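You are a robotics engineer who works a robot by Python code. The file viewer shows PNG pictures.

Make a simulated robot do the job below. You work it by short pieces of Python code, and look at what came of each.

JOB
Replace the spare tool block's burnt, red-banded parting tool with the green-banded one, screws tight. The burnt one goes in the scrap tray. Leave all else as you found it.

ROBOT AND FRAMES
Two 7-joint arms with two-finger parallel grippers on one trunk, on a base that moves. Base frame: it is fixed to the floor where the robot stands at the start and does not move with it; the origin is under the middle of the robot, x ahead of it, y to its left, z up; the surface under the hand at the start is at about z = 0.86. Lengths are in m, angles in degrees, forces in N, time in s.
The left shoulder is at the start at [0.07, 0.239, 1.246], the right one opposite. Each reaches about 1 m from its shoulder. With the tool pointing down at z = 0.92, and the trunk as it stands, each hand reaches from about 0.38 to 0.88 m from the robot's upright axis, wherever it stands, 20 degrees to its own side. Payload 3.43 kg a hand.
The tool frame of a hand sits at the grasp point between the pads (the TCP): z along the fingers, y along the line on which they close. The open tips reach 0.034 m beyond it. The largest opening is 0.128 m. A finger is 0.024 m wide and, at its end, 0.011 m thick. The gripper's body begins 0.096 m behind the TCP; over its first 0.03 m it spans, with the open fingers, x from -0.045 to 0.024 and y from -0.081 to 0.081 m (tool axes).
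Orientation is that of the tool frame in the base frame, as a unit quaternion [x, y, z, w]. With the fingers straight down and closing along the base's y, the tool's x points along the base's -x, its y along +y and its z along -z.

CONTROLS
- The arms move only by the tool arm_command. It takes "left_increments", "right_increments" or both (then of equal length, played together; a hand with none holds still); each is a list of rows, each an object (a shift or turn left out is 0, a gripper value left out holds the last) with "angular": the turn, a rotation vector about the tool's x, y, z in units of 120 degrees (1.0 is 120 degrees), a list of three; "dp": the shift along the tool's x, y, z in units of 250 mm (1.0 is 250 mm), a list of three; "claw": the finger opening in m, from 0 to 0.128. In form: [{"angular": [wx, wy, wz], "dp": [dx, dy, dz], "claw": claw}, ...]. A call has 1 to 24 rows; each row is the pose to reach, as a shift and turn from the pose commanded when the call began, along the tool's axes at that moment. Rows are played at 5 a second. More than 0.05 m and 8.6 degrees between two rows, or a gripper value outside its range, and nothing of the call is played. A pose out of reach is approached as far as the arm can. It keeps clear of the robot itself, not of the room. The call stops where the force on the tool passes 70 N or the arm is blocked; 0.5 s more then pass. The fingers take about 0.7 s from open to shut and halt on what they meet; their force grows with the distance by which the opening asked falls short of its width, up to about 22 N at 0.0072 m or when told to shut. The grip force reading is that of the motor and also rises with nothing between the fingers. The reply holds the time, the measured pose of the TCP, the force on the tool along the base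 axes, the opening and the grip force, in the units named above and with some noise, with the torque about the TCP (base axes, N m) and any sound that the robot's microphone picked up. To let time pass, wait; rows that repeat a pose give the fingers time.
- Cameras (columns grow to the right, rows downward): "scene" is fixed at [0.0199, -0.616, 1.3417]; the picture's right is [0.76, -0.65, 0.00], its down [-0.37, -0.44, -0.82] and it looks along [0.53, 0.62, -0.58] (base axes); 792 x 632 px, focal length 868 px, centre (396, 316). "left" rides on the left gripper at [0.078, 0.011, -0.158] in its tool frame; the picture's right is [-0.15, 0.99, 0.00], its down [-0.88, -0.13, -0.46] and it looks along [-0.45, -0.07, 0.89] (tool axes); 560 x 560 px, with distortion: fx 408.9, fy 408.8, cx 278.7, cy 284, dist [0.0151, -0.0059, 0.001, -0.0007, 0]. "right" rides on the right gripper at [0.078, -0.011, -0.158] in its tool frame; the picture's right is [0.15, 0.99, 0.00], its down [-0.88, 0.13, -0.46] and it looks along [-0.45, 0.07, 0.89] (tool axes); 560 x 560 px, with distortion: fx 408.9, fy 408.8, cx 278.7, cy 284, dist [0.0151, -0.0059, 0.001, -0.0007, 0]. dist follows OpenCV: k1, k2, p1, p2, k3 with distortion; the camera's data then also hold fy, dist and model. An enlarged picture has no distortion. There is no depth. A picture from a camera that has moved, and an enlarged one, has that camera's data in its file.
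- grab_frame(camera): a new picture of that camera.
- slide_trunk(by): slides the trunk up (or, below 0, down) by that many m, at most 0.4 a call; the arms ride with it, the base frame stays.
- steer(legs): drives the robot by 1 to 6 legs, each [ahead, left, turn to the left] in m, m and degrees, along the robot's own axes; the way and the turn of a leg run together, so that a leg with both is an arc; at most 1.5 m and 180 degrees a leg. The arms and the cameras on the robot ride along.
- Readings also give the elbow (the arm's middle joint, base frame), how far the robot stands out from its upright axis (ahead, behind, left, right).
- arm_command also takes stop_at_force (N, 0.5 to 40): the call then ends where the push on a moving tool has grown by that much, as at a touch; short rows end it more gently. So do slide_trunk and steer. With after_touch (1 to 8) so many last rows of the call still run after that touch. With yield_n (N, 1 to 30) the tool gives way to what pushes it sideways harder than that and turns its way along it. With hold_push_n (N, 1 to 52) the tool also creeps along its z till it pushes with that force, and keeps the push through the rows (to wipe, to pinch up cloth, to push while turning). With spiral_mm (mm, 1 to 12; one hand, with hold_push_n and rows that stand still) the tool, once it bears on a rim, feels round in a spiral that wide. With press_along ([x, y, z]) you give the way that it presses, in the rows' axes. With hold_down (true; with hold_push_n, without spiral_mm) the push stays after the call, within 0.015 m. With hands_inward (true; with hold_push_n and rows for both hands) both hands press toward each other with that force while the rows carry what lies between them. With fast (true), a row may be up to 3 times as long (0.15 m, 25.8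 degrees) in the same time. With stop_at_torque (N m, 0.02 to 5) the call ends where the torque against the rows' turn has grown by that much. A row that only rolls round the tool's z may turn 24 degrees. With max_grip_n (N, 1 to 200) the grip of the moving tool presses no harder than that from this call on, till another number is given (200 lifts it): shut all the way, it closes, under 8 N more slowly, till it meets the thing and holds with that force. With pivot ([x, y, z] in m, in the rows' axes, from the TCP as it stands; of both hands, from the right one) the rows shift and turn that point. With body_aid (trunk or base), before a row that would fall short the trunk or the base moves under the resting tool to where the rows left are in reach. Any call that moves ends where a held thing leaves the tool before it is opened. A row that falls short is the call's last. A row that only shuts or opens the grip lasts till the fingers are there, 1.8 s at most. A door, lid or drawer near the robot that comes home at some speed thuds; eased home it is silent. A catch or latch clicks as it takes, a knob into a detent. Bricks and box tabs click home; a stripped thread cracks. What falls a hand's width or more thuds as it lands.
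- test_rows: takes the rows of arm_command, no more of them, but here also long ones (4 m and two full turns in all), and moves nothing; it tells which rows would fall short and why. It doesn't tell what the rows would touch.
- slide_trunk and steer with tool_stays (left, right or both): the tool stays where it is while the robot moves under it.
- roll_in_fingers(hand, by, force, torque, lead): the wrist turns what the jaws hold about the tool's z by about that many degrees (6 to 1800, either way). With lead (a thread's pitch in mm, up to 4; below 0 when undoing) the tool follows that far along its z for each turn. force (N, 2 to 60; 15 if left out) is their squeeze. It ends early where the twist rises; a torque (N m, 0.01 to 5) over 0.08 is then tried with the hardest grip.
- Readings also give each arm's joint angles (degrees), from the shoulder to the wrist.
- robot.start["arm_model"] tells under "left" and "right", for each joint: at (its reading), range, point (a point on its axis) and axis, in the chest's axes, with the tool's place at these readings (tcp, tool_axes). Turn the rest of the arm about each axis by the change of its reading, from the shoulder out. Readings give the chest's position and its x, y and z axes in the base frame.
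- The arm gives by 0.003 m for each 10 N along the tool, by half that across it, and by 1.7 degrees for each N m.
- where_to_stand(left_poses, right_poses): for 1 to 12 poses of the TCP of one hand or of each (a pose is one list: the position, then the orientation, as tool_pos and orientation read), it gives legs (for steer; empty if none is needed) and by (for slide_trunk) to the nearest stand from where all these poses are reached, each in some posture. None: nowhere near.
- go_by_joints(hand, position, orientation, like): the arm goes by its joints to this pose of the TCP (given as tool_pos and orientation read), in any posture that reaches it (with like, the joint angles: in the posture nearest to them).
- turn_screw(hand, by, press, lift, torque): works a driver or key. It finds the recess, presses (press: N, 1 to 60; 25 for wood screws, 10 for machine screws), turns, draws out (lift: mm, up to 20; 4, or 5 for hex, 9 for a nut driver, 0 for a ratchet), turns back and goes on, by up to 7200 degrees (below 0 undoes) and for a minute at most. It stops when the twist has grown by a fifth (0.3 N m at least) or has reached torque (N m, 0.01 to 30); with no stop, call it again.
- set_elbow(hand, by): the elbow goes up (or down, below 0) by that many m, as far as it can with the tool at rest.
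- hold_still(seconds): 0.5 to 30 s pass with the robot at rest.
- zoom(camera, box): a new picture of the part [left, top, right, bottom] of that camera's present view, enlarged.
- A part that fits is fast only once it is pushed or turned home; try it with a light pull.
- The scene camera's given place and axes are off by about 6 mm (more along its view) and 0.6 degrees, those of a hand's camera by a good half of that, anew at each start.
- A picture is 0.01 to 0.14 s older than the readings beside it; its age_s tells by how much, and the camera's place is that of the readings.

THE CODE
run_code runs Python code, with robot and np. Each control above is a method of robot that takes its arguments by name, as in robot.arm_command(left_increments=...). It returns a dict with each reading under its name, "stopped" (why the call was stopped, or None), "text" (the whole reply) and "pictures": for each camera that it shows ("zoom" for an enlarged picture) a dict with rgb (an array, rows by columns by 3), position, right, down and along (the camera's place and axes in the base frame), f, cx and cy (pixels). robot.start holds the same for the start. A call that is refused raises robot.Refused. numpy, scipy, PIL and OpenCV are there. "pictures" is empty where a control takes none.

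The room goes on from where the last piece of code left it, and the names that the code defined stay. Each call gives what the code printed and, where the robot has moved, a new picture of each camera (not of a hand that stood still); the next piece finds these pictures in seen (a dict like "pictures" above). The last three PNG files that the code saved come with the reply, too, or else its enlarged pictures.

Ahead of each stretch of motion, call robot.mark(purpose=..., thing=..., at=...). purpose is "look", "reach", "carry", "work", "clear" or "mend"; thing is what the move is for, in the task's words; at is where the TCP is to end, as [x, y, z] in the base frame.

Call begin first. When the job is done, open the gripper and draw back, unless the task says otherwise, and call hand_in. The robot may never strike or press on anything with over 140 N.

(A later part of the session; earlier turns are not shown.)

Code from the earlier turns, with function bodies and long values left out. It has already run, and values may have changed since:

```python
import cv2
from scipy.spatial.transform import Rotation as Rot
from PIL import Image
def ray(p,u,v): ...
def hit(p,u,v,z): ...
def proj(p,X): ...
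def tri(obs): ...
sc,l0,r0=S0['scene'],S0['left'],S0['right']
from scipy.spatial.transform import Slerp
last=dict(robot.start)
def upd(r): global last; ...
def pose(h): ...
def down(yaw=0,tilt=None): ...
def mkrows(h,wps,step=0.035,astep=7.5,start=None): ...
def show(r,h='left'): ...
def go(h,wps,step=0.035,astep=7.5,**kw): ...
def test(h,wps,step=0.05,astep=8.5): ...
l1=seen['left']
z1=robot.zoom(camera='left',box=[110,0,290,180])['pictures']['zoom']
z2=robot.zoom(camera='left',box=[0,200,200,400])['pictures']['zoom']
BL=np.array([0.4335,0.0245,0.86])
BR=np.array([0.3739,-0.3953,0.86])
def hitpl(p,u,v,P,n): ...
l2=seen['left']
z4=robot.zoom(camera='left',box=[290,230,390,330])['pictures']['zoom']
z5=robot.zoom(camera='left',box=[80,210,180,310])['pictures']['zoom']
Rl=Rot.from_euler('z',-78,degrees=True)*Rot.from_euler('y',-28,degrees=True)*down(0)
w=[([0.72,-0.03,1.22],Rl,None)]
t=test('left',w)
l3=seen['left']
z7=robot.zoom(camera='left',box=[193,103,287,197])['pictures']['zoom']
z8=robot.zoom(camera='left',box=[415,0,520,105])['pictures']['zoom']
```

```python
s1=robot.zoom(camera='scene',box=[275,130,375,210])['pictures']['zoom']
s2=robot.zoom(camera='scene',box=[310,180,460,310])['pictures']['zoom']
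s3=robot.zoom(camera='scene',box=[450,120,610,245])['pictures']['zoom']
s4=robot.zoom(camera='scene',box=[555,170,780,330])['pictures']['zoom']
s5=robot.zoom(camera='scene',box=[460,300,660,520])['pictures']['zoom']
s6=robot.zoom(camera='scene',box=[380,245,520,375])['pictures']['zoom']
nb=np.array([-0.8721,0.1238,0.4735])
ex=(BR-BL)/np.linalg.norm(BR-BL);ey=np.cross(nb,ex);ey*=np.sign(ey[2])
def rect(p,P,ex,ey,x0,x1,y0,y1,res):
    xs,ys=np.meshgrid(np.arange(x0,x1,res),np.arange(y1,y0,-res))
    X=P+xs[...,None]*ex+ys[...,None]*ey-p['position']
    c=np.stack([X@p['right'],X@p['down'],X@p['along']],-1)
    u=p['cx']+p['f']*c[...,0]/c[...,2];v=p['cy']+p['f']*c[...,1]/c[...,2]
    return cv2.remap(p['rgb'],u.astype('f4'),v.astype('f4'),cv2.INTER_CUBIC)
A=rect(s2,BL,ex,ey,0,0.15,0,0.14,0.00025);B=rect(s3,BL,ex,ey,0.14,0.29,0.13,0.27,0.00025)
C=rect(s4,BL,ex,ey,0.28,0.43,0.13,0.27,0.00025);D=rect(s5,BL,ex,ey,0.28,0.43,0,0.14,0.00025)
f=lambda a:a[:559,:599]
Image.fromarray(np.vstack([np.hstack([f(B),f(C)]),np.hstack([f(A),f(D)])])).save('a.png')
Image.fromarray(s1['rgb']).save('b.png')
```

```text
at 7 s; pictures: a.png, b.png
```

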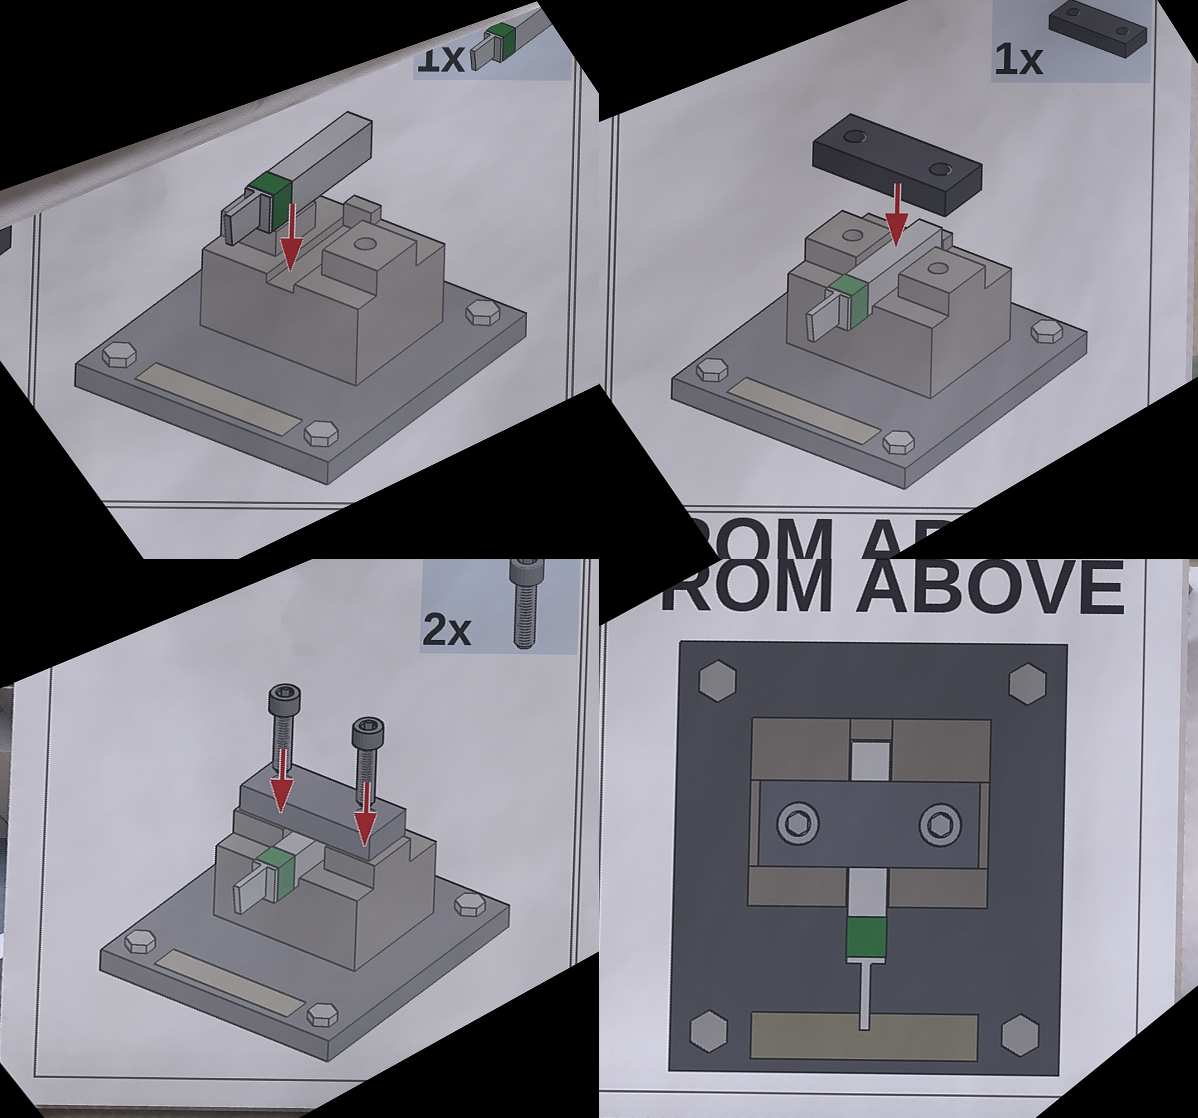

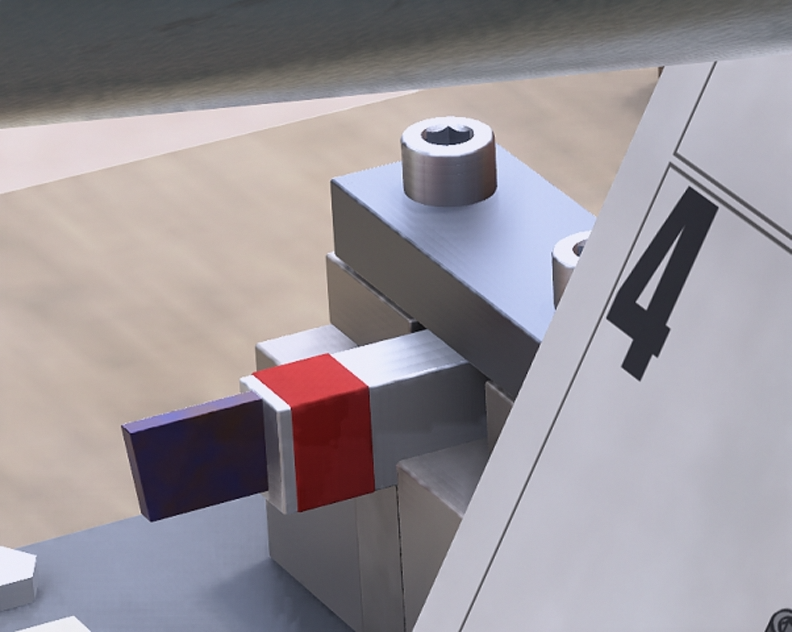

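```python
print('left screw',tri([(z1,331,326),(s1,447,132)]))
print('blade tip',tri([(z1,213,79),(s1,127,428)]))
print('clamp FL',tri([(z1,368,267),(s1,331,180)]))
print('key long end',tri([(z5,121,365),(z7,155,458)]))
print('key short end',tri([(z5,407,171),(z7,290,114),(z2,141,314)]))
print('green rear top',tri([(z4,434,344),(z8,495,239)]),tri([(z4,409,377),(z8,475,298)]))
print('green front top',tri([(z4,212,250),(z8,163,277)]),tri([(z4,187,283),(z8,149,335)]))
print('green blade',tri([(z4,132,234),(z8,59,311)]),tri([(z4,134,205),(z8,51,278)]))
print('green rear bottom',tri([(z4,423,307),(z8,466,203)]))
for uv in [(155,458),(282,335),(370,245),(290,114),(360,166)]: print(hit(z7,*uv,0.866))
print('bucket',hit(sc,178,572,0),'leg',hit(sc,288,615,0))
for uv in [(275,35),(375,47),(440,0)]: print('base',hit(r0,*uv,0.15),hit(r0,*uv,0.3))
AM=robot.start['arm_model']
def fk(h,q,chest=None):
    m=AM[h];T=np.eye(4);pts=[]
    for a,qq,p,ax in zip(m['at'],q,m['point'],m['axis']):
        p=np.array(p);ax=np.array(ax)/np.linalg.norm(ax)
        pts.append(T[:3,:3]@p+T[:3,3])
        R=Rot.from_rotvec(ax*np.radians(qq-a)).as_matrix();D=np.eye(4);D[:3,:3]=R;D[:3,3]=p-R@p;T=T@D
    ta=np.array(m['tool_axes']).T
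    pts.append(T[:3,:3]@np.array(m['tcp'])+T[:3,3]);R=T[:3,:3]@ta
    cp,cR=chest if chest else (np.array(last['chest position']),np.array(last['chest axes']).T)
    return np.array([cR@p+cp for p in pts]),Rot.from_matrix(cR@R)
def swivel(P):
    s,e,w=P[1],P[3],P[5];a=(w-s)/np.linalg.norm(w-s);d=(e-s)-a*((e-s)@a);up=np.array([0,0,1.])-a*a[2];up/=np.linalg.norm(up)
    return np.degrees(np.arcsin(d@up/np.linalg.norm(d)))
for h,q in [('left',robot.start['left_joint angles']),('left',[99.8, 31.2, -82.6, 95.2, 99.4, -101.5, 57.1]),('left',[100.7, 14.4, -79.7, 65.7, 92.9, -96.0, 7.4]),('left',last['left_joint angles']),('right',last['right_joint angles'])]:
    P,R=fk(h,q);print(h,P[3],P[5],P[7],swivel(P))
print(last['left_elbow'],last['stands out'])
```

```text
left screw (array([0.5496, 0.1162, 0.9376]), [0.00034834525135928485, 0.0003483452513593925])
blade tip (array([0.4854, 0.1047, 0.9165]), [0.0006099674920518742, 0.0006099674920519134])
clamp FL (array([0.5388, 0.1296, 0.9288]), [0.000539726465085202, 0.0005397264650851582])
key long end (array([ 0.6838, -0.2665,  0.8757]), [0.000736823653886664, 0.0007368236538866982])
key short end (array([ 0.7154, -0.182 ,  0.8662]), [0.000738626086692709, 0.002377284225809112, 0.002331605593902789])
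green rear top (array([ 1.015 , -0.086 ,  0.8523]), [0.00044565518301866786, 0.00044565518301886015]) (array([ 1.0145, -0.0962,  0.8565]), [0.0004467579273951878, 0.0004467579273949953])
green front top (array([ 0.9358, -0.0886,  0.8709]), [0.0006091447412587174, 0.0006091447412585586]) (array([ 0.9415, -0.1036,  0.8637]), [0.0005848630970056644, 0.0005848630970055572])
green blade (array([ 0.9153, -0.0952,  0.8733]), [0.0005327748549656006, 0.0005327748549656524]) (array([ 0.9207, -0.0981,  0.8527]), [0.0005655284412175386, 0.0005655284412176848])
green rear bottom (array([ 1.0171, -0.0872,  0.8331]), [0.0005027332254455639, 0.0005027332254458248])
[ 0.6832 -0.2758  0.866 ]
[ 0.7128 -0.2399  0.866 ]
[ 0.7318 -0.2157  0.866 ]
[ 0.7142 -0.1845  0.866 ]
[ 0.729  -0.1962  0.866 ]
bucket [0.3953 0.46   0.    ] leg [0.4994 0.2467 0.    ]
base [ 0.2795 -0.1101  0.15  ] [ 0.2901 -0.1071  0.3   ]
base [0.2693 0.1223 0.15  ] [0.2813 0.0935 0.3   ]
base [0.1613 0.2417 0.15  ] [0.1881 0.1965 0.3   ]
left [0.3107 0.5819 1.1552] [0.5184 0.3554 1.2963] [0.5189 0.3559 1.0603] -24.75392004708145
left [0.448  0.4317 1.317 ] [0.6136 0.1458 1.3892] [0.6144 0.1463 1.1532] -3.916578818489749
left [0.4857 0.3129 1.3317] [0.7067 0.075  1.4263] [0.736  0.0463 1.1939] -6.350110637452826
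left [0.4897 0.3158 1.3049] [0.6909 0.0752 1.4315] [ 0.7158 -0.0328  1.2232] -15.739161448173848
right [ 0.4711 -0.3905  1.199 ] [ 0.4307 -0.0792  1.3248] [ 0.4308 -0.0792  1.0888] -19.406266902690064
[0.4887, 0.3165, 1.3042] [0.801, 0.299, 0.403, 0.466]
at 7 s; pictures: none, as the robot has not moved
```

```python
HD=-8.5
U=np.array([np.cos(np.radians(HD)),np.sin(np.radians(HD)),0]);V=np.array([-U[1],U[0],0]);Z=np.array([0,0,1.])
def uvz(u,v,z): return u*U+v*V+z*Z
def touv(p): return np.array([p@U,p@V,p[2]])
print(touv(BL),touv(BR),touv(np.array([0.5073,-0.4063,1.1086])),touv(np.array([0.5496,0.1162,0.9376])))
# board's left edge seen from left cam and right cam
for uv in [(80,0),(40,92),(0,190)]: print('l1',touv(hitpl(l1,*uv,BL,nb)))
for uv in [(389,181),(388,300),(388,400)]: print('r0',touv(hitpl(r0,*uv,BL,nb)))
for uv in [(302,275),(362,137)]: print('sc',touv(hitpl(sc,*uv,BL,nb)))
board=np.array([uvz(0.427+t*0.137,v,0.86+t*0.255) for t in np.linspace(0,1,30) for v in np.linspace(-0.337,0.087,44)])
def segd(a,b,P):
    t=np.clip((P-a)@(b-a)/((b-a)@(b-a)),0,1);return np.linalg.norm(P-a-t[:,None]*(b-a),axis=1).min()
def armclr(h,base,tz,tcp,R,sw):
    Rb=Rot.from_euler('z',base[2],degrees=True);sg=1 if h=='left' else -1
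    s=np.array([base[0],base[1],0])+Rb.apply([0.07,sg*0.239,1.246+tz]);w=np.array(tcp)-R.apply([0,0,0.236])
    L1,L2=0.4297,0.338;d=np.linalg.norm(w-s)
    if d>L1+L2: return d,None,None
    a=(w-s)/d;x=(L1**2-L2**2+d*d)/2/d;rr=np.sqrt(L1**2-x*x);up=Z-a*a[2];up/=np.linalg.norm(up);out=np.cross(up,a)*sg
    e=s+a*x+rr*(out*np.cos(np.radians(sw))+up*np.sin(np.radians(sw)))
    return round(d,3),e,round(min(segd(s,e,board),segd(e,w,board)),3)
for base in [(0.15,-0.03,-15),(0.15,-0.03,-30),(0.18,-0.03,-30),(0.15,-0.03,-40),(0.15,-0.15,-20)]:
    for tz in (0.1,0.18):
        print(base,tz,[armclr('left',base,tz,[0.692,-0.266,0.896],down(-127),sw) for sw in (-25,0)])
for base in [(0,0,0),(0.1,0,0)]:
    print('right',base,[armclr('right',base,0.2,[0.692,-0.266,0.896],down(-127),sw) for sw in (-25,0,25)])
print(robot.where_to_stand(left_poses=[[0.692,-0.266,0.896]+down(-127).as_quat().tolist(),[0.95,-0.09,0.896]+down(-172).as_quat().tolist()])['text'])
```

```text
[0.4251 0.0883 0.86  ] [ 0.4282 -0.3357  0.86  ] [ 0.5618 -0.3269  1.1086] [0.5264 0.1962 0.9376]
l1 [0.4284 0.0836 0.866 ]
l1 [0.499  0.0867 0.9974]
l1 [0.5456 0.0906 1.0841]
r0 [0.4222 0.0914 0.8546]
r0 [0.4875 0.0881 0.976 ]
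r0 [0.5245 0.0867 1.0449]
sc [0.4266 0.0829 0.8628]
sc [0.4995 0.0798 0.9983]
(0.15, -0.03, -15) 0.1 [(np.float64(0.646), array([0.638 , 0.0676, 1.1391]), np.float64(0.08)), (np.float64(0.646), array([0.6717, 0.0594, 1.221 ]), np.float64(0.137))]
(0.15, -0.03, -15) 0.18 [(np.float64(0.677), array([0.6149, 0.0583, 1.1881]), np.float64(0.086)), (np.float64(0.677), array([0.6496, 0.0454, 1.2564]), np.float64(0.14))]
(0.15, -0.03, -30) 0.1 [(np.float64(0.586), array([0.6892, 0.0718, 1.1207]), np.float64(0.108)), (np.float64(0.586), array([0.7315, 0.0587, 1.2171]), np.float64(0.161))]
(0.15, -0.03, -30) 0.18 [(np.float64(0.62), array([0.6664, 0.069 , 1.1686]), np.float64(0.111)), (np.float64(0.62), array([0.712 , 0.0493, 1.252 ]), np.float64(0.16))]
(0.18, -0.03, -30) 0.1 [(np.float64(0.568), array([0.7159, 0.0708, 1.1158]), np.float64(0.118)), (np.float64(0.568), array([0.7601, 0.0543, 1.2156]), np.float64(0.161))]
(0.18, -0.03, -30) 0.18 [(np.float64(0.603), array([0.6929, 0.0705, 1.1638]), np.float64(0.129)), (np.float64(0.603), array([0.7406, 0.0468, 1.2505]), np.float64(0.161))]
(0.15, -0.03, -40) 0.1 [(np.float64(0.546), array([0.7145, 0.0705, 1.1102]), np.float64(0.109)), (np.float64(0.546), array([0.7625, 0.0543, 1.2137]), np.float64(0.161))]
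(0.15, -0.03, -40) 0.18 [(np.float64(0.582), array([0.6913, 0.071 , 1.1582]), np.float64(0.127)), (np.float64(0.582), array([0.7438, 0.0471, 1.2484]), np.float64(0.161))]
(0.15, -0.15, -20) 0.1 [(np.float64(0.549), array([0.6568, 0.0695, 1.1111]), np.float64(0.077)), (np.float64(0.549), array([0.7063, 0.0616, 1.214 ]), np.float64(0.147))]
(0.15, -0.15, -20) 0.18 [(np.float64(0.585), array([0.6339, 0.0659, 1.1591]), np.float64(0.083)), (np.float64(0.585), array([0.689 , 0.0512, 1.2488]), np.float64(0.154))]
right (0, 0, 0) [(np.float64(0.697), array([ 0.3895, -0.3973,  1.2062]), np.float64(0.057)), (np.float64(0.697), array([ 0.4191, -0.4135,  1.2663]), np.float64(0.091)), (np.float64(0.697), array([ 0.45  , -0.3999,  1.3263]), np.float64(0.119))]
right (0.1, 0, 0) [(np.float64(0.61), array([ 0.4195, -0.4611,  1.1757]), np.float64(0.045)), (np.float64(0.61), array([ 0.4685, -0.4853,  1.2593]), np.float64(0.103)), (np.float64(0.61), array([ 0.5197, -0.4663,  1.3428]), np.float64(0.142))]
legs: [[0.225, -0.225, 0.0], [0.0, 0.0, -15.0]]
by: 0.0
at 7 s; pictures: scene
```

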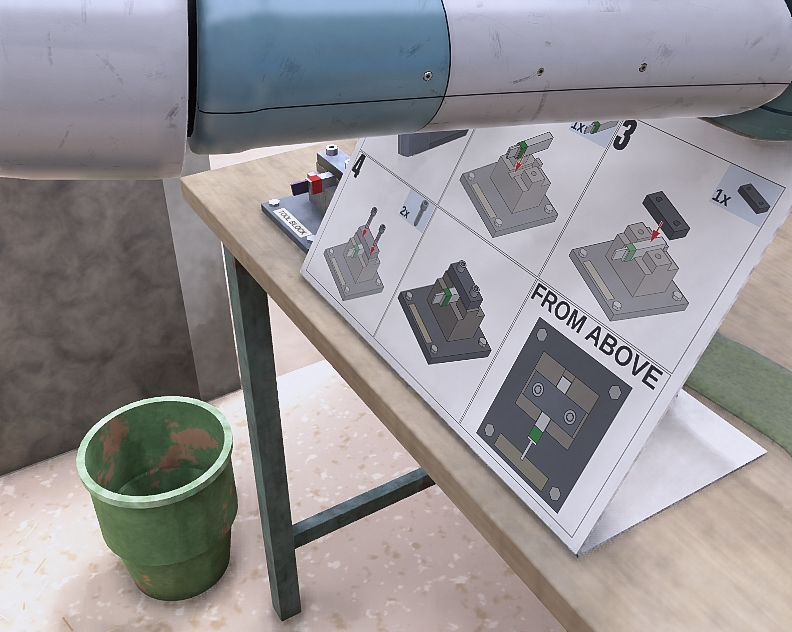

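```python
robot.mark(purpose='reach',thing='hex key',at=[0.69,-0.267,0.895])
r=upd(robot.slide_trunk(by=0.14));show(r,'left');show(r,'right')
r=upd(robot.steer(legs=[[0.175,0.0,-28]]));print(r['text'])
```

```text
t 9.2 stop None | left [ 0.7211 -0.0294  1.3593] rpy [  0.13 -27.91 -78.07] F [-0.1, 0.6, -0.2] T [0.01, -0.03, -0.01] gap 0.1279 gf 0.1 J [96.6, 14.9, -70.8, 70.2, 98.6, -85.4, -20.3]
t 9.2 stop None | right [ 0.4361 -0.0778  1.2257] rpy [-0.11  0.11  0.11] F [-0.5, 0.1, 0.0] T [0.01, 0.02, -0.03] gap 0.1279 gf 0.0 J [81.4, 24.4, -65.8, 128.2, -83.4, 111.1, -76.6]
time_s: 11.9
left_tool_pos: [0.7894, -0.4056, 1.3596]
left_orientation: [0.774, 0.585, -0.191, 0.147]
left_wrist_force: [0.1, -0.2, -0.2]
left_wrist_torque: [-0.03, 0.01, 0.0]
left_finger_gap: 0.1279
left_gripper_force: 0.0
left_joint angles: [96.7, 14.8, -70.7, 69.9, 98.6, -85.5, -20.4]
left_elbow: [0.7516, 0.0114, 1.4457]
right_tool_pos: [0.5146, -0.3145, 1.2259]
right_orientation: [0.241, 0.97, -0.001, -0.001]
right_wrist_force: [0.0, -0.5, 1.1]
right_wrist_torque: [0.0, -0.03, 0.01]
right_finger_gap: 0.1279
right_gripper_force: 0.0
right_joint angles: [81.4, 24.4, -65.8, 128.2, -83.4, 111.1, -76.7]
right_elbow: [0.3995, -0.6056, 1.3418]
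trunk travel left (down, up): [-0.867, 0.073]
robot x, y, heading: [0.1654, -0.0406, -27.8]
stands out: [0.801, 0.299, 0.403, 0.466]
chest position: [0.1721, -0.0443, 1.3867]
chest axes: [[0.8833, -0.4688, -0.0044], [0.4689, 0.8833, 0.0], [0.0039, -0.0021, 1.0]]
at 12 s; pictures: scene, right, left
```

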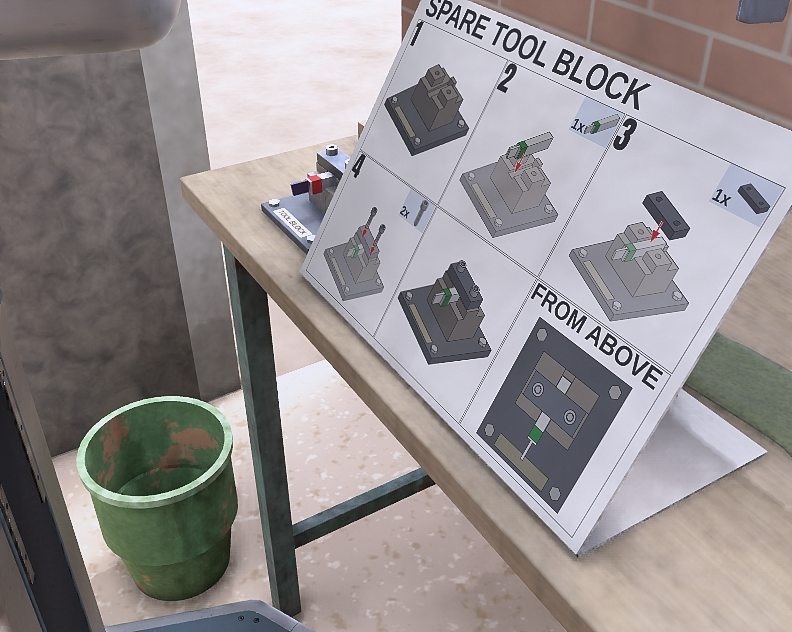

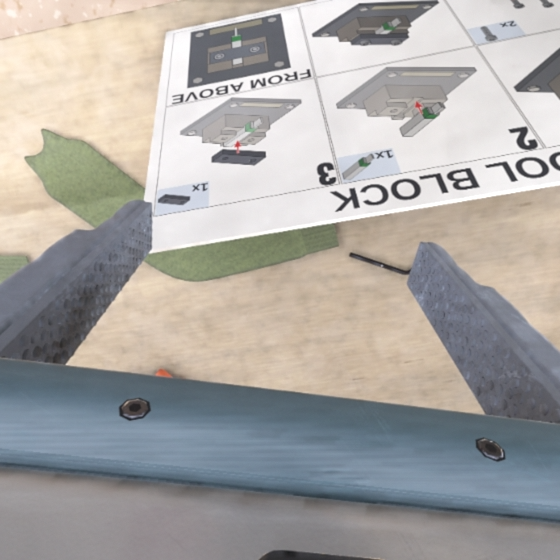

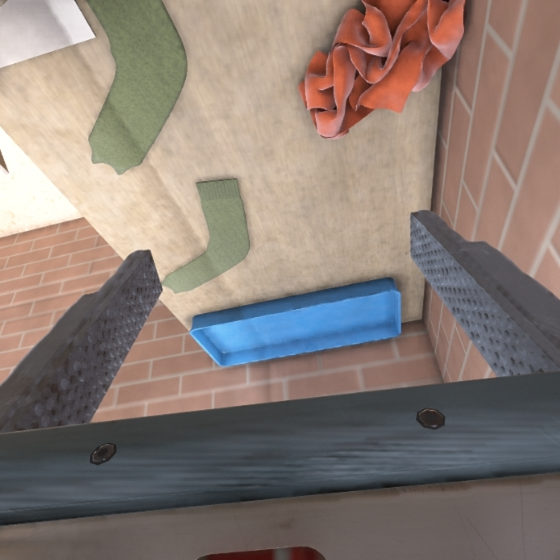

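```python
sc2=seen['scene'];r1=seen['right']
for uv in [(792,130),(600,52),(475,0)]: print(touv(hitpl(sc2,*uv,BL,nb)))
for uv in [(153,251),(560,187),(166,31)]: print(touv(hitpl(r1,*uv,BL,nb)))
a=tri([(sc2,784,188),(r1,154,217)]);print(touv(a[0]),a[1])
a=tri([(sc2,625,116),(r1,339,184)]);print(touv(a[0]),a[1])
a=tri([(sc2,578,553),(r1,166,31)]);print(touv(a[0]),a[1])
zr=robot.zoom(camera='right',box=[330,215,424,309])['pictures']['zoom']
```

```text
[ 0.574  -0.3146  1.1315]
[ 0.5732 -0.1479  1.1323]
[0.5729 0.0071 1.1339]
[ 0.5681 -0.3277  1.1204]
[ 0.5718 -0.0615  1.1308]
[ 0.4072 -0.3419  0.8208]
[ 0.5523 -0.3288  1.1034] [0.004372750280558524, 0.004372750280558545]
[ 0.5533 -0.1953  1.1035] [0.0034940869618089667, 0.0034940869618088678]
[ 0.4177 -0.3363  0.8687] [0.006429089137497541, 0.006429089137497666]
at 12 s; pictures: 040_zoom.png
```

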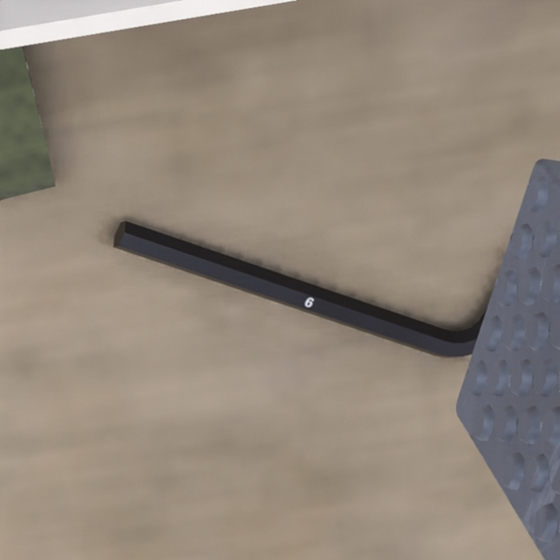

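```python
board=np.array([uvz(0.427+t*0.149,v,0.86+t*0.274) for t in np.linspace(0,1,40) for v in np.linspace(-0.337,0.088,60)])
def clr(h):
    P,R=fk(h,last[h+'_joint angles']);print(h,'arm axis to board: upper %.3f fore %.3f wrist %.3f swivel %.0f'%(segd(P[1],P[3],board),segd(P[3],P[5],board),segd(P[5],P[7],board),swivel(P)))
print(hit(zr,121,240,0.866),hit(zr,309,302,0.866))
w=[([0.76,-0.30,1.15],down(-125),0.05),([0.693,-0.265,0.975],down(-129),0.05)]
t=test('left',w)
if 'every row' in t['text']:
    r=go('left',w);clr('left');clr('right')
```

```text
[ 0.6798 -0.2698  0.866 ] [ 0.7097 -0.2324  0.866 ]
9 every row is in reach
t 15.3 stop None | left [ 0.6929 -0.2653  0.9746] rpy [   0.05    0.1  -128.92] F [0.7, 0.1, 0.2] T [0.0, 0.0, -0.03] gap 0.0497 gf 0.1 J [74.3, 21.5, -95.2, 97.6, 73.6, -81.3, -22.8]
left arm axis to board: upper 0.196 fore 0.164 wrist 0.144 swivel -2
right arm axis to board: upper 0.301 fore 0.275 wrist 0.097 swivel -19
at 15 s; pictures: scene, left
```

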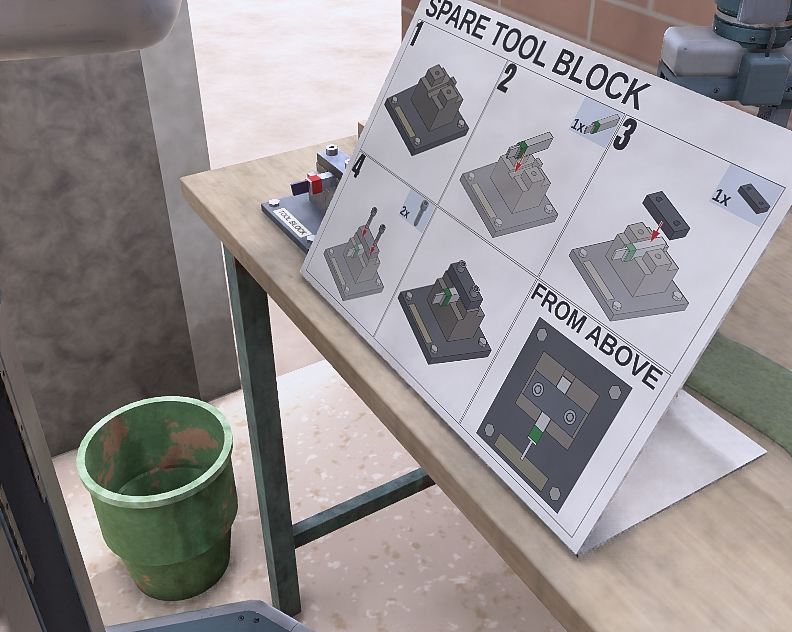

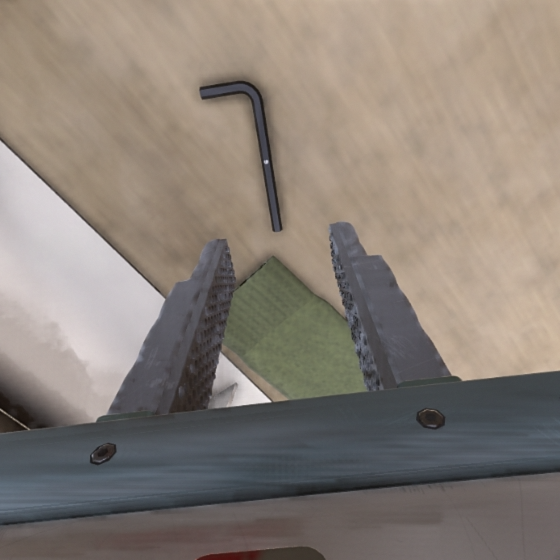

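```python
l4=seen['left'];P4=pose('left')
k1=robot.zoom(camera='left',box=[165,70,335,240])['pictures']['zoom']
k2=robot.zoom(camera='left',box=[190,190,370,370])['pictures']['zoom']
rr=robot.grab_frame(camera='right')['pictures']['right']
def draw(p,pts,lines=(),img=None,col=(255,0,0)):
    im=p['rgb'].copy() if img is None else img
    for X in pts:
        u,v=proj(p,X);cv2.circle(im,(int(round(u*8)),int(round(v*8))),12,col,-1,cv2.LINE_AA,3)
    for a,b in lines:
        A=proj(p,a);B=proj(p,b);cv2.line(im,(int(round(A[0]*8)),int(round(A[1]*8))),(int(round(B[0]*8)),int(round(B[1]*8))),col,1,cv2.LINE_AA,3)
    return im
p,R=pose('left')
tips=[p+R.apply([x,y,0.034]) for x in (-0.012,0,0.012) for y in (-0.02485,0.02485)]
Image.fromarray(np.hstack([k1['rgb'],draw(k2,tips)])).save('a.png')
Image.fromarray(rr['rgb']).save('b.png')
```

```text
at 15 s; pictures: a.png, b.png
```

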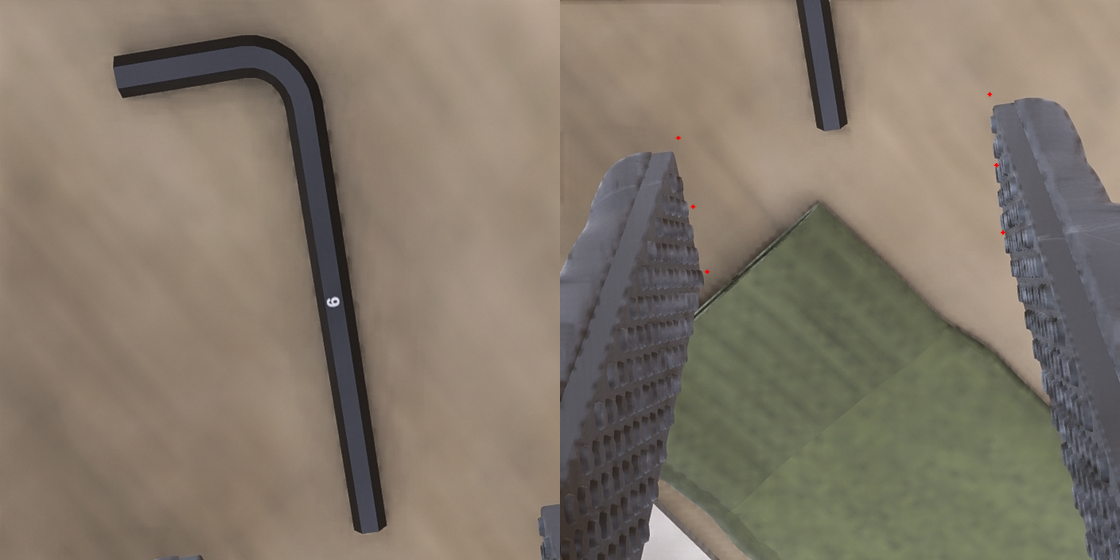

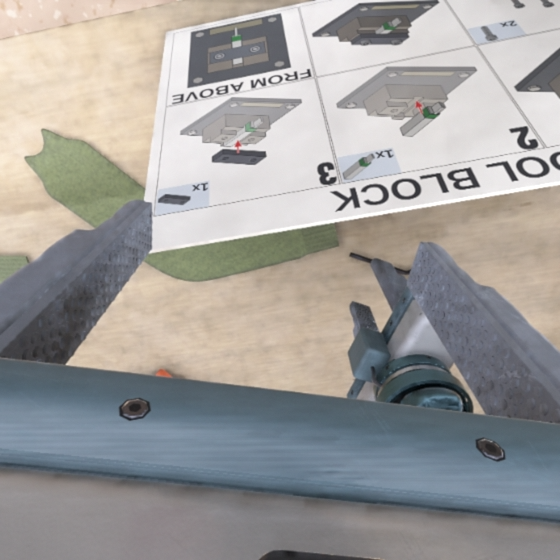

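```python
E=hit(k1,369,533,0.866);M=hit(k1,303.5,120,0.866);T=hit(k1,114,77,0.866);T2=hit(k1,230,58,0.866)
dl=(M-E)/np.linalg.norm(M-E);print(E,M,T,np.degrees(np.arctan2(dl[1],dl[0])),'long',(T-E)@dl,(T2-E)@dl,'short',np.cross(dl,T-E)[2])
print('width',np.linalg.norm(hit(k1,353,529,0.863)-hit(k1,386,525,0.863)))
print(tri([(k1,333,302),(z7,282,335),(zr,309,302),(z2,27,340)]))
print(tri([(k1,333,302),(z7,282,335),(z2,27,340)]))
print('sock corner',hit(k2,258,201,0.862))
KEY0=dict(E=E.copy(),dl=dl.copy(),T=T.copy())
```

```text
[ 0.6786 -0.2754  0.866 ] [ 0.7287 -0.2131  0.866 ] [ 0.711  -0.1835  0.866 ] 51.15477988894279 long 0.09191077255352016 0.09187089486996959 short 0.03238654787628474
width 0.006993355669346215
(array([ 0.7105, -0.2353,  0.8693]), [0.003238128115514301, 0.002762349452014493, 0.0034837826086744415, 0.0020725525536977167])
(array([ 0.7114, -0.2373,  0.8678]), [0.0028315155003655053, 0.0017049962291396249, 0.0023425885155035045])
sock corner [ 0.6629 -0.2857  0.862 ]
at 15 s; pictures: none, as the robot has not moved
```

```python
G=E+0.013*dl;Rk=down(51.15-180)
robot.mark(purpose='reach',thing='hex key',at=[G[0],G[1],0.895])
r=go('left',[([G[0],G[1],0.915],Rk,0.022),([G[0],G[1],0.901],Rk,0.022,0.008)])
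r=go('left',[([G[0],G[1],0.889],Rk,0.022)],step=0.0008,stop_at_force=2.5)
print(r['text']);clr('left')
```

```text
t 17.0 stop None | left [ 0.6867 -0.2674  0.9007] rpy [   0.05    0.1  -128.92] F [-1.1, 0.6, -0.7] T [0.0, -0.05, -0.03] gap 0.0216 gf 0.2 J [68.3, 19.7, -97.4, 92.1, 68.2, -76.6, -24.6]
t 20.1 stop stopped in row 13 (left hand): the force on the tool changed by as much as was asked; the commanded pose now lies on the row's line, as far along as the tool got | left [ 0.6868 -0.2644  0.8936] rpy [   0.1    -0.05 -128.92] F [-0.1, 0.6, 1.2] T [-0.03, -0.02, -0.01] gap 0.0216 gf 0.1 J [67.7, 19.7, -97.6, 91.7, 67.7, -76.1, -24.8]
time_s: 20.1
left_tool_pos: [0.6868, -0.2644, 0.8936]
left_orientation: [0.902, 0.431, 0.0, 0.001]
left_wrist_force: [-0.1, 0.6, 1.2]
left_wrist_torque: [-0.03, -0.02, -0.01]
left_finger_gap: 0.0216
left_gripper_force: 0.1
left_joint angles: [67.7, 19.7, -97.6, 91.7, 67.7, -76.1, -24.8]
left_elbow: [0.7327, 0.0594, 1.2263]
right_tool_pos: [0.5147, -0.3148, 1.2257]
right_orientation: [0.241, 0.97, -0.001, -0.001]
right_wrist_force: [0.8, 0.2, -0.2]
right_wrist_torque: [0.0, 0.0, 0.02]
right_finger_gap: 0.1279
right_gripper_force: 0.0
right_joint angles: [81.4, 24.4, -65.8, 128.1, -83.4, 111.1, -76.8]
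right_elbow: [0.3995, -0.6056, 1.3418]
left joints allow a turn about the tool's z of: [150.0, -240.0]
trunk travel left (down, up): [-0.867, 0.073]
robot x, y, heading: [0.1654, -0.0406, -27.8]
stands out: [0.632, 0.299, 0.425, 0.466]
chest position: [0.1719, -0.0444, 1.3863]
chest axes: [[0.8832, -0.4689, -0.0043], [0.4689, 0.8832, 0.0002], [0.0038, -0.0022, 1.0]]
stopped in row 13 (left hand): the force on the tool changed by as much as was asked; the commanded pose now lies on the row's line, as far along as the tool got
left arm axis to board: upper 0.159 fore 0.138 wrist 0.138 swivel -2
at 20 s; pictures: scene, left
```

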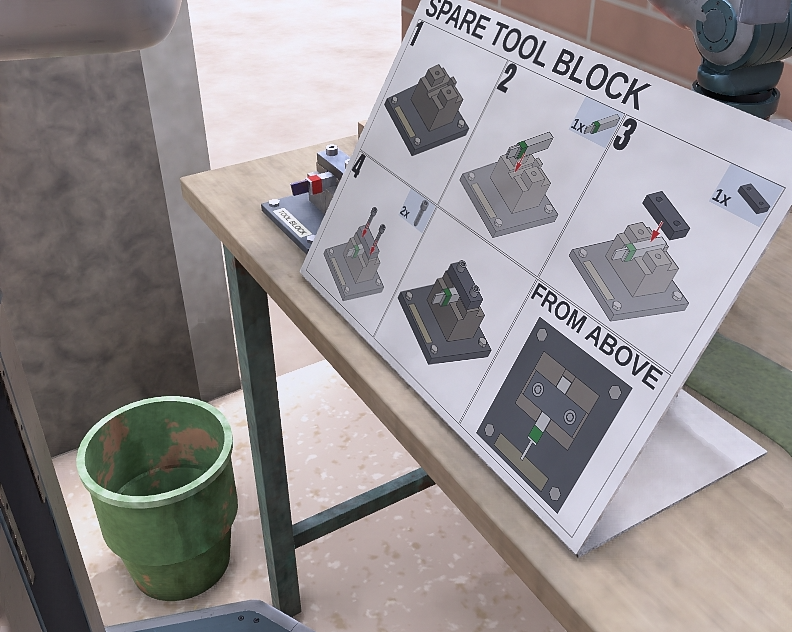

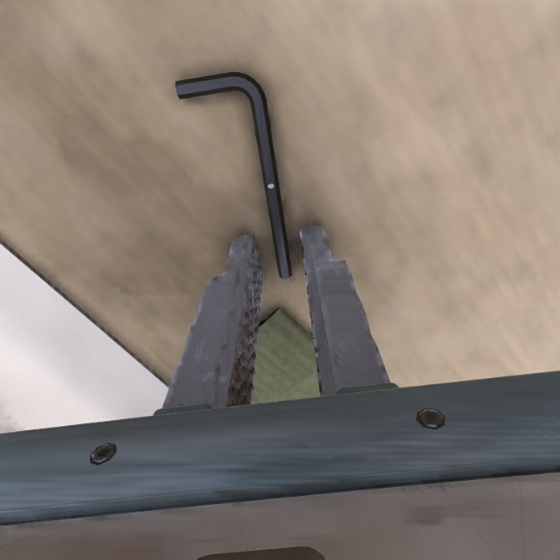

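```python
l5=seen['left'];P5=pose('left')
k3=robot.zoom(camera='left',box=[130,60,360,290])['pictures']['zoom']
def grip(h,c,n=1,dp=None,**kw):
    row={'claw':float(c)}
    if dp is not None: row['dp']=(np.array(dp)/0.25).tolist()
    r=upd(robot.arm_command(**{h+'_increments':[dict(row) for _ in range(n)]},**kw));show(r,h);return r
r=grip('left',0.0,n=3,dp=[0,0,-0.0005])
KEYGRIP=pose('left')
robot.mark(purpose='carry',thing='hex key',at=[0.70,-0.22,1.0])
p,R=pose('left')
r=go('left',[(p+[0,0,0.03],None,None,0.015),([0.70,-0.235,1.0],None,None)])
```

```text
t 21.0 stop None | left [ 0.687  -0.2644  0.8936] rpy [  -0.05   -0.1  -128.92] F [0.5, 0.7, 0.5] T [0.04, -0.03, -0.01] gap 0.0056 gf 22.0 J [67.7, 19.7, -97.6, 91.6, 67.8, -76.2, -24.9]
t 22.6 stop None | left [ 0.7006 -0.2348  1.0005] rpy [  -0.05   -0.1  -128.92] F [0.5, 0.2, 0.9] T [0.01, -0.02, 0.03] gap 0.0056 gf 22.5 J [75.1, 26.1, -92.8, 102.8, 74.7, -84.0, -23.1]
at 23 s; pictures: scene, left, 050_zoom.png
```

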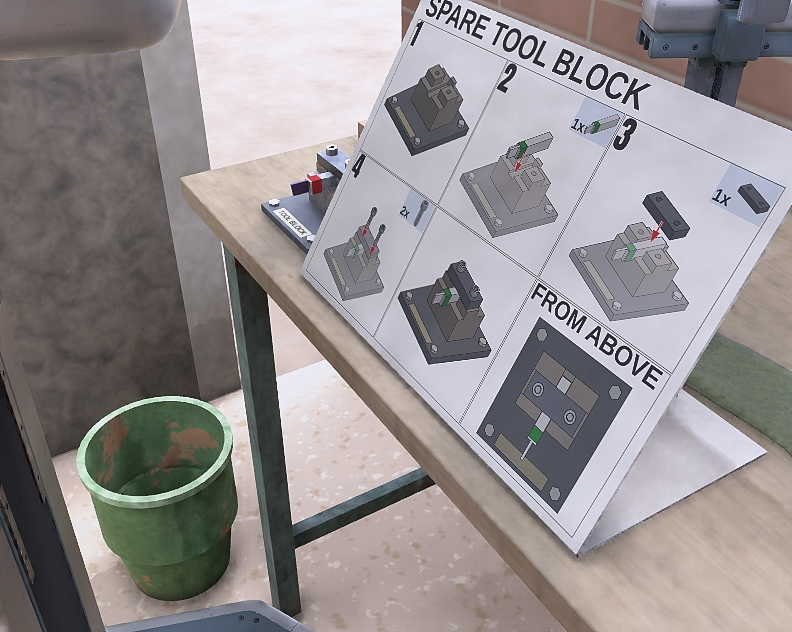

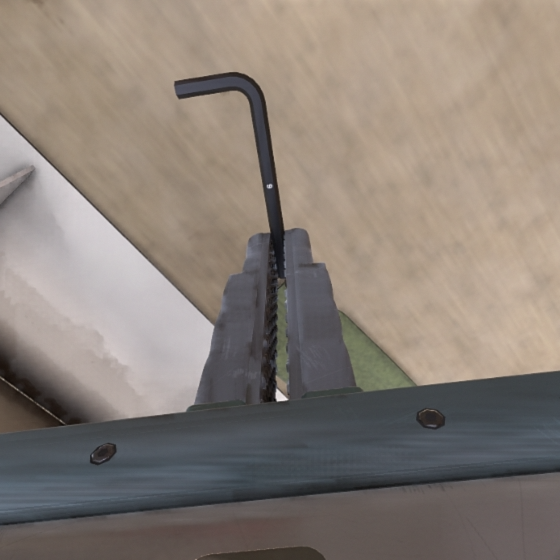

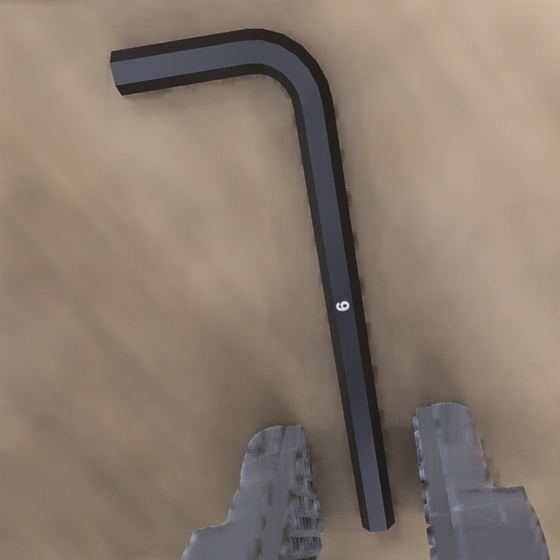

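```python
def path_n(h,wps,n):
    p0,R0=pose(h);P=[p0]+[np.array(w[0],float) for w in wps];Rs=[R0]
    for w in wps: Rs.append(w[1] if w[1] is not None else Rs[-1])
    cost=[max(np.linalg.norm(P[i+1]-P[i])/0.035,np.degrees((Rs[i].inv()*Rs[i+1]).magnitude())/7.0,1e-6) for i in range(len(wps))]
    cs=np.r_[0,np.cumsum(cost)]
    if n is None: return int(np.ceil(cs[-1]))
    sl=Slerp(cs,Rot.concatenate(Rs));rows=[]
    for i in range(1,n+1):
        t=min(cs[-1]*i/n,cs[-1]);q=np.array([np.interp(t,cs,[p[k] for p in P]) for k in range(3)]);Q=sl(t)
        j=min(np.searchsorted(cs,t-1e-9)-1,len(wps)-1);j=max(j,0)
        row={'dp':(R0.inv().apply(q-p0)/0.25).tolist(),'angular':((R0.inv()*Q).as_rotvec(degrees=True)/120).tolist()}
        if wps[j][2] is not None: row['claw']=float(wps[j][2])
        rows.append(row)
    return rows
def rows2(wl,wr,nmax=24):
    d={h:w for h,w in (('left',wl),('right',wr)) if w}
    n=min(nmax,max(path_n(h,w,None) for h,w in d.items()))
    return {h+'_increments':path_n(h,w,n) for h,w in d.items()}
def go2(wl,wr,check=True,**kw):
    a=rows2(wl,wr)
    if check:
        t=robot.test_rows(**a)
        if 'every row is in reach' not in t['text']: print(t['text']);raise RuntimeError('out of reach')
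    r=upd(robot.arm_command(**a,**kw))
    if wl: show(r,'left');clr('left')
    if wr: show(r,'right');clr('right')
    return r
R_LK=Rot.from_matrix(np.array([[-1,0,0],[0,0,-1],[0,-1,0]]).T);p_LK=np.array([0.079,0,0.0306])
RLh=Rot.from_euler('z',-15,degrees=True)*Rot.from_euler('x',-45,degrees=True)*down(180)
Kh=np.array([0.71,-0.11,1.16]);pLh=Kh-RLh.apply(p_LK);RKh=RLh*R_LK
pRpre=Kh+RKh.apply([0.043,0,-0.021-0.045])
print(pLh,pRpre,RKh.as_matrix())
robot.mark(purpose='carry',thing='hex key',at=pLh.tolist())
r=go2([([0.69,-0.16,1.10],None if 0 else Slerp([0,1],Rot.concatenate([pose('left')[1],RLh]))(0.6),None),(pLh,RLh,None)],
      [([0.56,-0.25,1.235],Slerp([0,1],Rot.concatenate([pose('right')[1],RKh]))(0.7),0.04),(pRpre,RKh,0.04)])
```

```text
[ 0.6393 -0.0687  1.1816] [ 0.6564 -0.1439  1.2067] [[-0.9659  0.183   0.183 ]
 [ 0.2588  0.683   0.683 ]
 [-0.      0.7071 -0.7071]]
t 26.5 stop None | left [ 0.6378 -0.0671  1.1815] rpy [ 45.33  -0.05 164.91] F [-0.1, 0.4, 0.8] T [-0.01, 0.01, 0.0] gap 0.0056 gf 22.2 J [76.3, 75.4, -82.1, 138.9, 97.1, -45.4, -109.4]
left arm axis to board: upper 0.364 fore 0.254 wrist 0.079 swivel 0
t 26.5 stop None | right [ 0.6566 -0.1429  1.2087] rpy [ 45.05   0.06 -15.15] F [0.0, -0.3, -0.2] T [0.04, 0.0, 0.0] gap 0.0396 gf 0.1 J [66.9, 15.9, -62.8, 111.3, -93.1, 72.5, -105.4]
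right arm axis to board: upper 0.192 fore 0.161 wrist 0.117 swivel -30
at 27 s; pictures: scene, right, left
```

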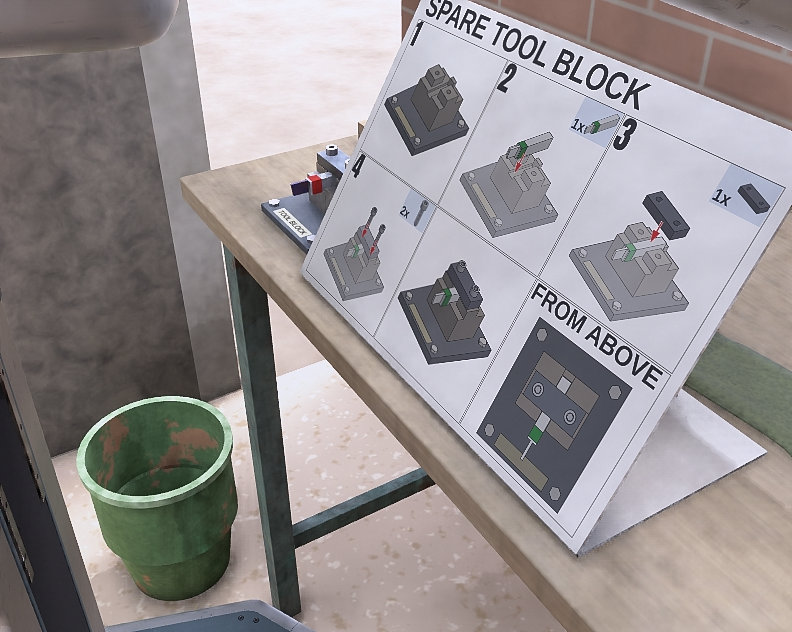

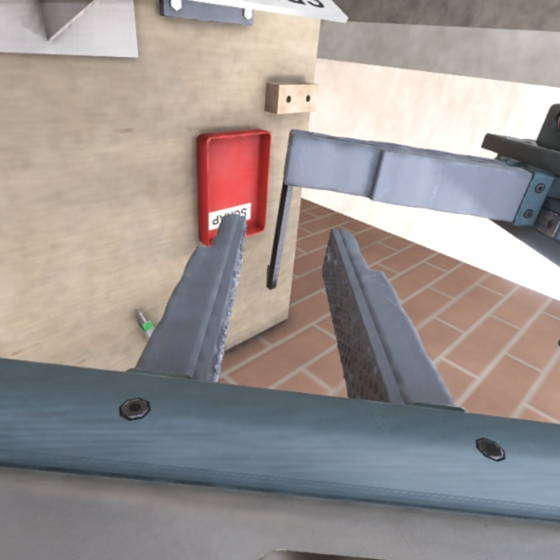

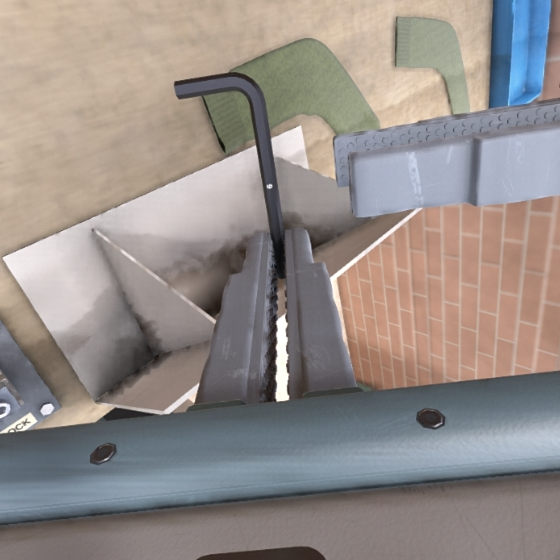

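```python
def key_from_left():
    p,R=pose('left');return p+R.apply(p_LK),R*R_LK
def keylines(pK,RK):
    L=[];rc=0.003464
    for a in np.radians(np.arange(0,360,60)):
        c,s=rc*np.cos(a),rc*np.sin(a);c2,s2=rc*np.cos(a+np.pi/3),rc*np.sin(a+np.pi/3)
        L+=[([c,s,0.0324],[c2,s2,0.0324]),([c,s,0.022],[c,s,0.0324]),([0.092,s,c],[0.092,s2,c2]),([0.015,s,c],[0.022,s,c]),([0.085,s,c],[0.092,s,c])]
    return [(pK+RK.apply(a),pK+RK.apply(b)) for a,b in L]
def fingerlines(h):
    p,R=pose(h);g=last[h+'_finger_gap']/2;L=[]
    for y in (-g,g):
        L+=[([-0.012,y,0.034],[0.012,y,0.034]),([-0.012,y,0.034],[-0.012,y,0.02]),([0.012,y,0.034],[0.012,y,0.02])]
    return [(p+R.apply(a),p+R.apply(b)) for a,b in L]
l6=seen['left'];r2=seen['right']
pK,RK=key_from_left();p,R=pose('right');print(R.inv().apply(pK-p),(R.inv()*RK).as_rotvec(degrees=True))
a=robot.zoom(camera='left',box=[160,50,400,290])['pictures']['zoom']
b=robot.zoom(camera='right',box=[190,115,380,305])['pictures']['zoom']
Image.fromarray(np.hstack([draw(a,[],keylines(pK,RK)+fingerlines('right')),draw(b,[],keylines(pK,RK)+fingerlines('right')+fingerlines('left'))])).save('a.png')
```

```text
[-0.0411 -0.0016  0.0674] [ 0.38    0.0321 -0.0512]
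at 27 s; pictures: a.png
```

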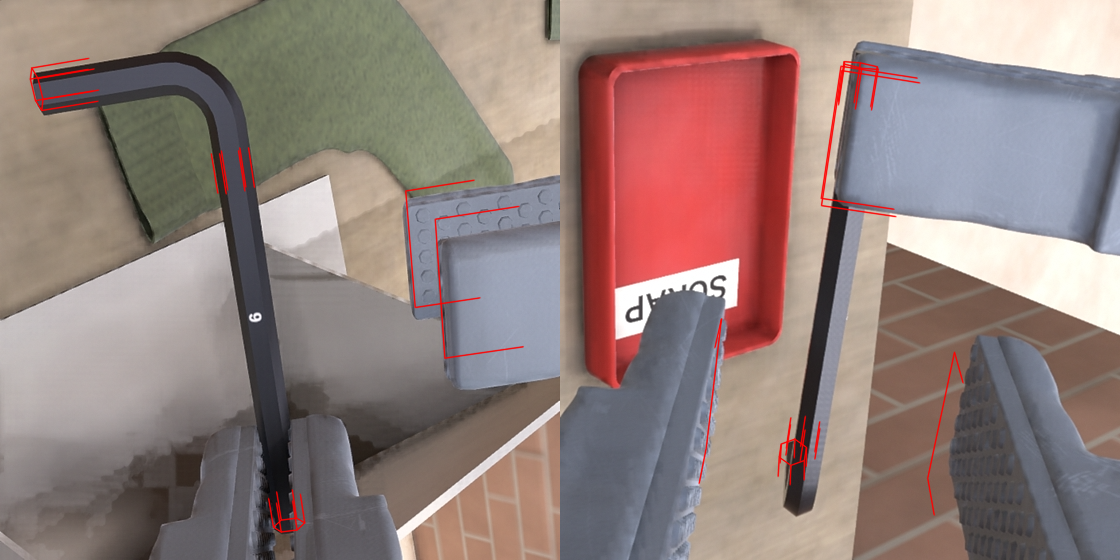

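```python
pR=pK+RK.apply([0.043,-0.0005,-0.021])
robot.mark(purpose='reach',thing='hex key',at=pR.tolist())
r=go('right',[(pR,RK,0.025)],step=0.015)
pK,RK=key_from_left();p,R=pose('right');rel=R.inv().apply(pK-p);print(rel,(R.inv()*RK).as_rotvec(degrees=True))
r=grip('right',0.0,n=3,dp=[rel[0]+0.043,rel[1]-0.0005,rel[2]-0.021]);show(r,'left')
pK,RK=key_from_left();p,R=pose('right');rel=R.inv().apply(pK-p);print(rel,(R.inv()*RK).as_rotvec(degrees=True))
```

```text
t 27.8 stop None | right [ 0.662  -0.1115  1.1742] rpy [ 45.03   0.23 -14.95] F [0.4, 0.0, -0.2] T [-0.01, 0.04, -0.05] gap 0.0247 gf 0.0 J [64.4, 12.8, -65.9, 109.7, -97.7, 70.4, -105.1]
[-0.0444  0.0005  0.0203] [ 0.3578 -0.2212 -0.0325]
t 28.5 stop None | right [ 0.6624 -0.1115  1.1747] rpy [ 44.7   -0.03 -15.04] F [-2.3, 1.0, -0.3] T [0.04, 0.04, -0.01] gap 0.0047 gf 22.0 J [64.6, 12.7, -66.0, 109.6, -97.8, 70.5, -105.0]
t 28.5 stop None | left [ 0.6383 -0.0674  1.1818] rpy [ 45.3    0.16 165.  ] F [1.5, -0.5, 0.4] T [-0.02, -0.03, 0.05] gap 0.0056 gf 21.7 J [76.3, 75.3, -82.1, 139.0, 96.8, -45.3, -109.1]
[-0.0443  0.0004  0.0204] [-0.0003 -0.0625 -0.1248]
at 29 s; pictures: scene, right
```

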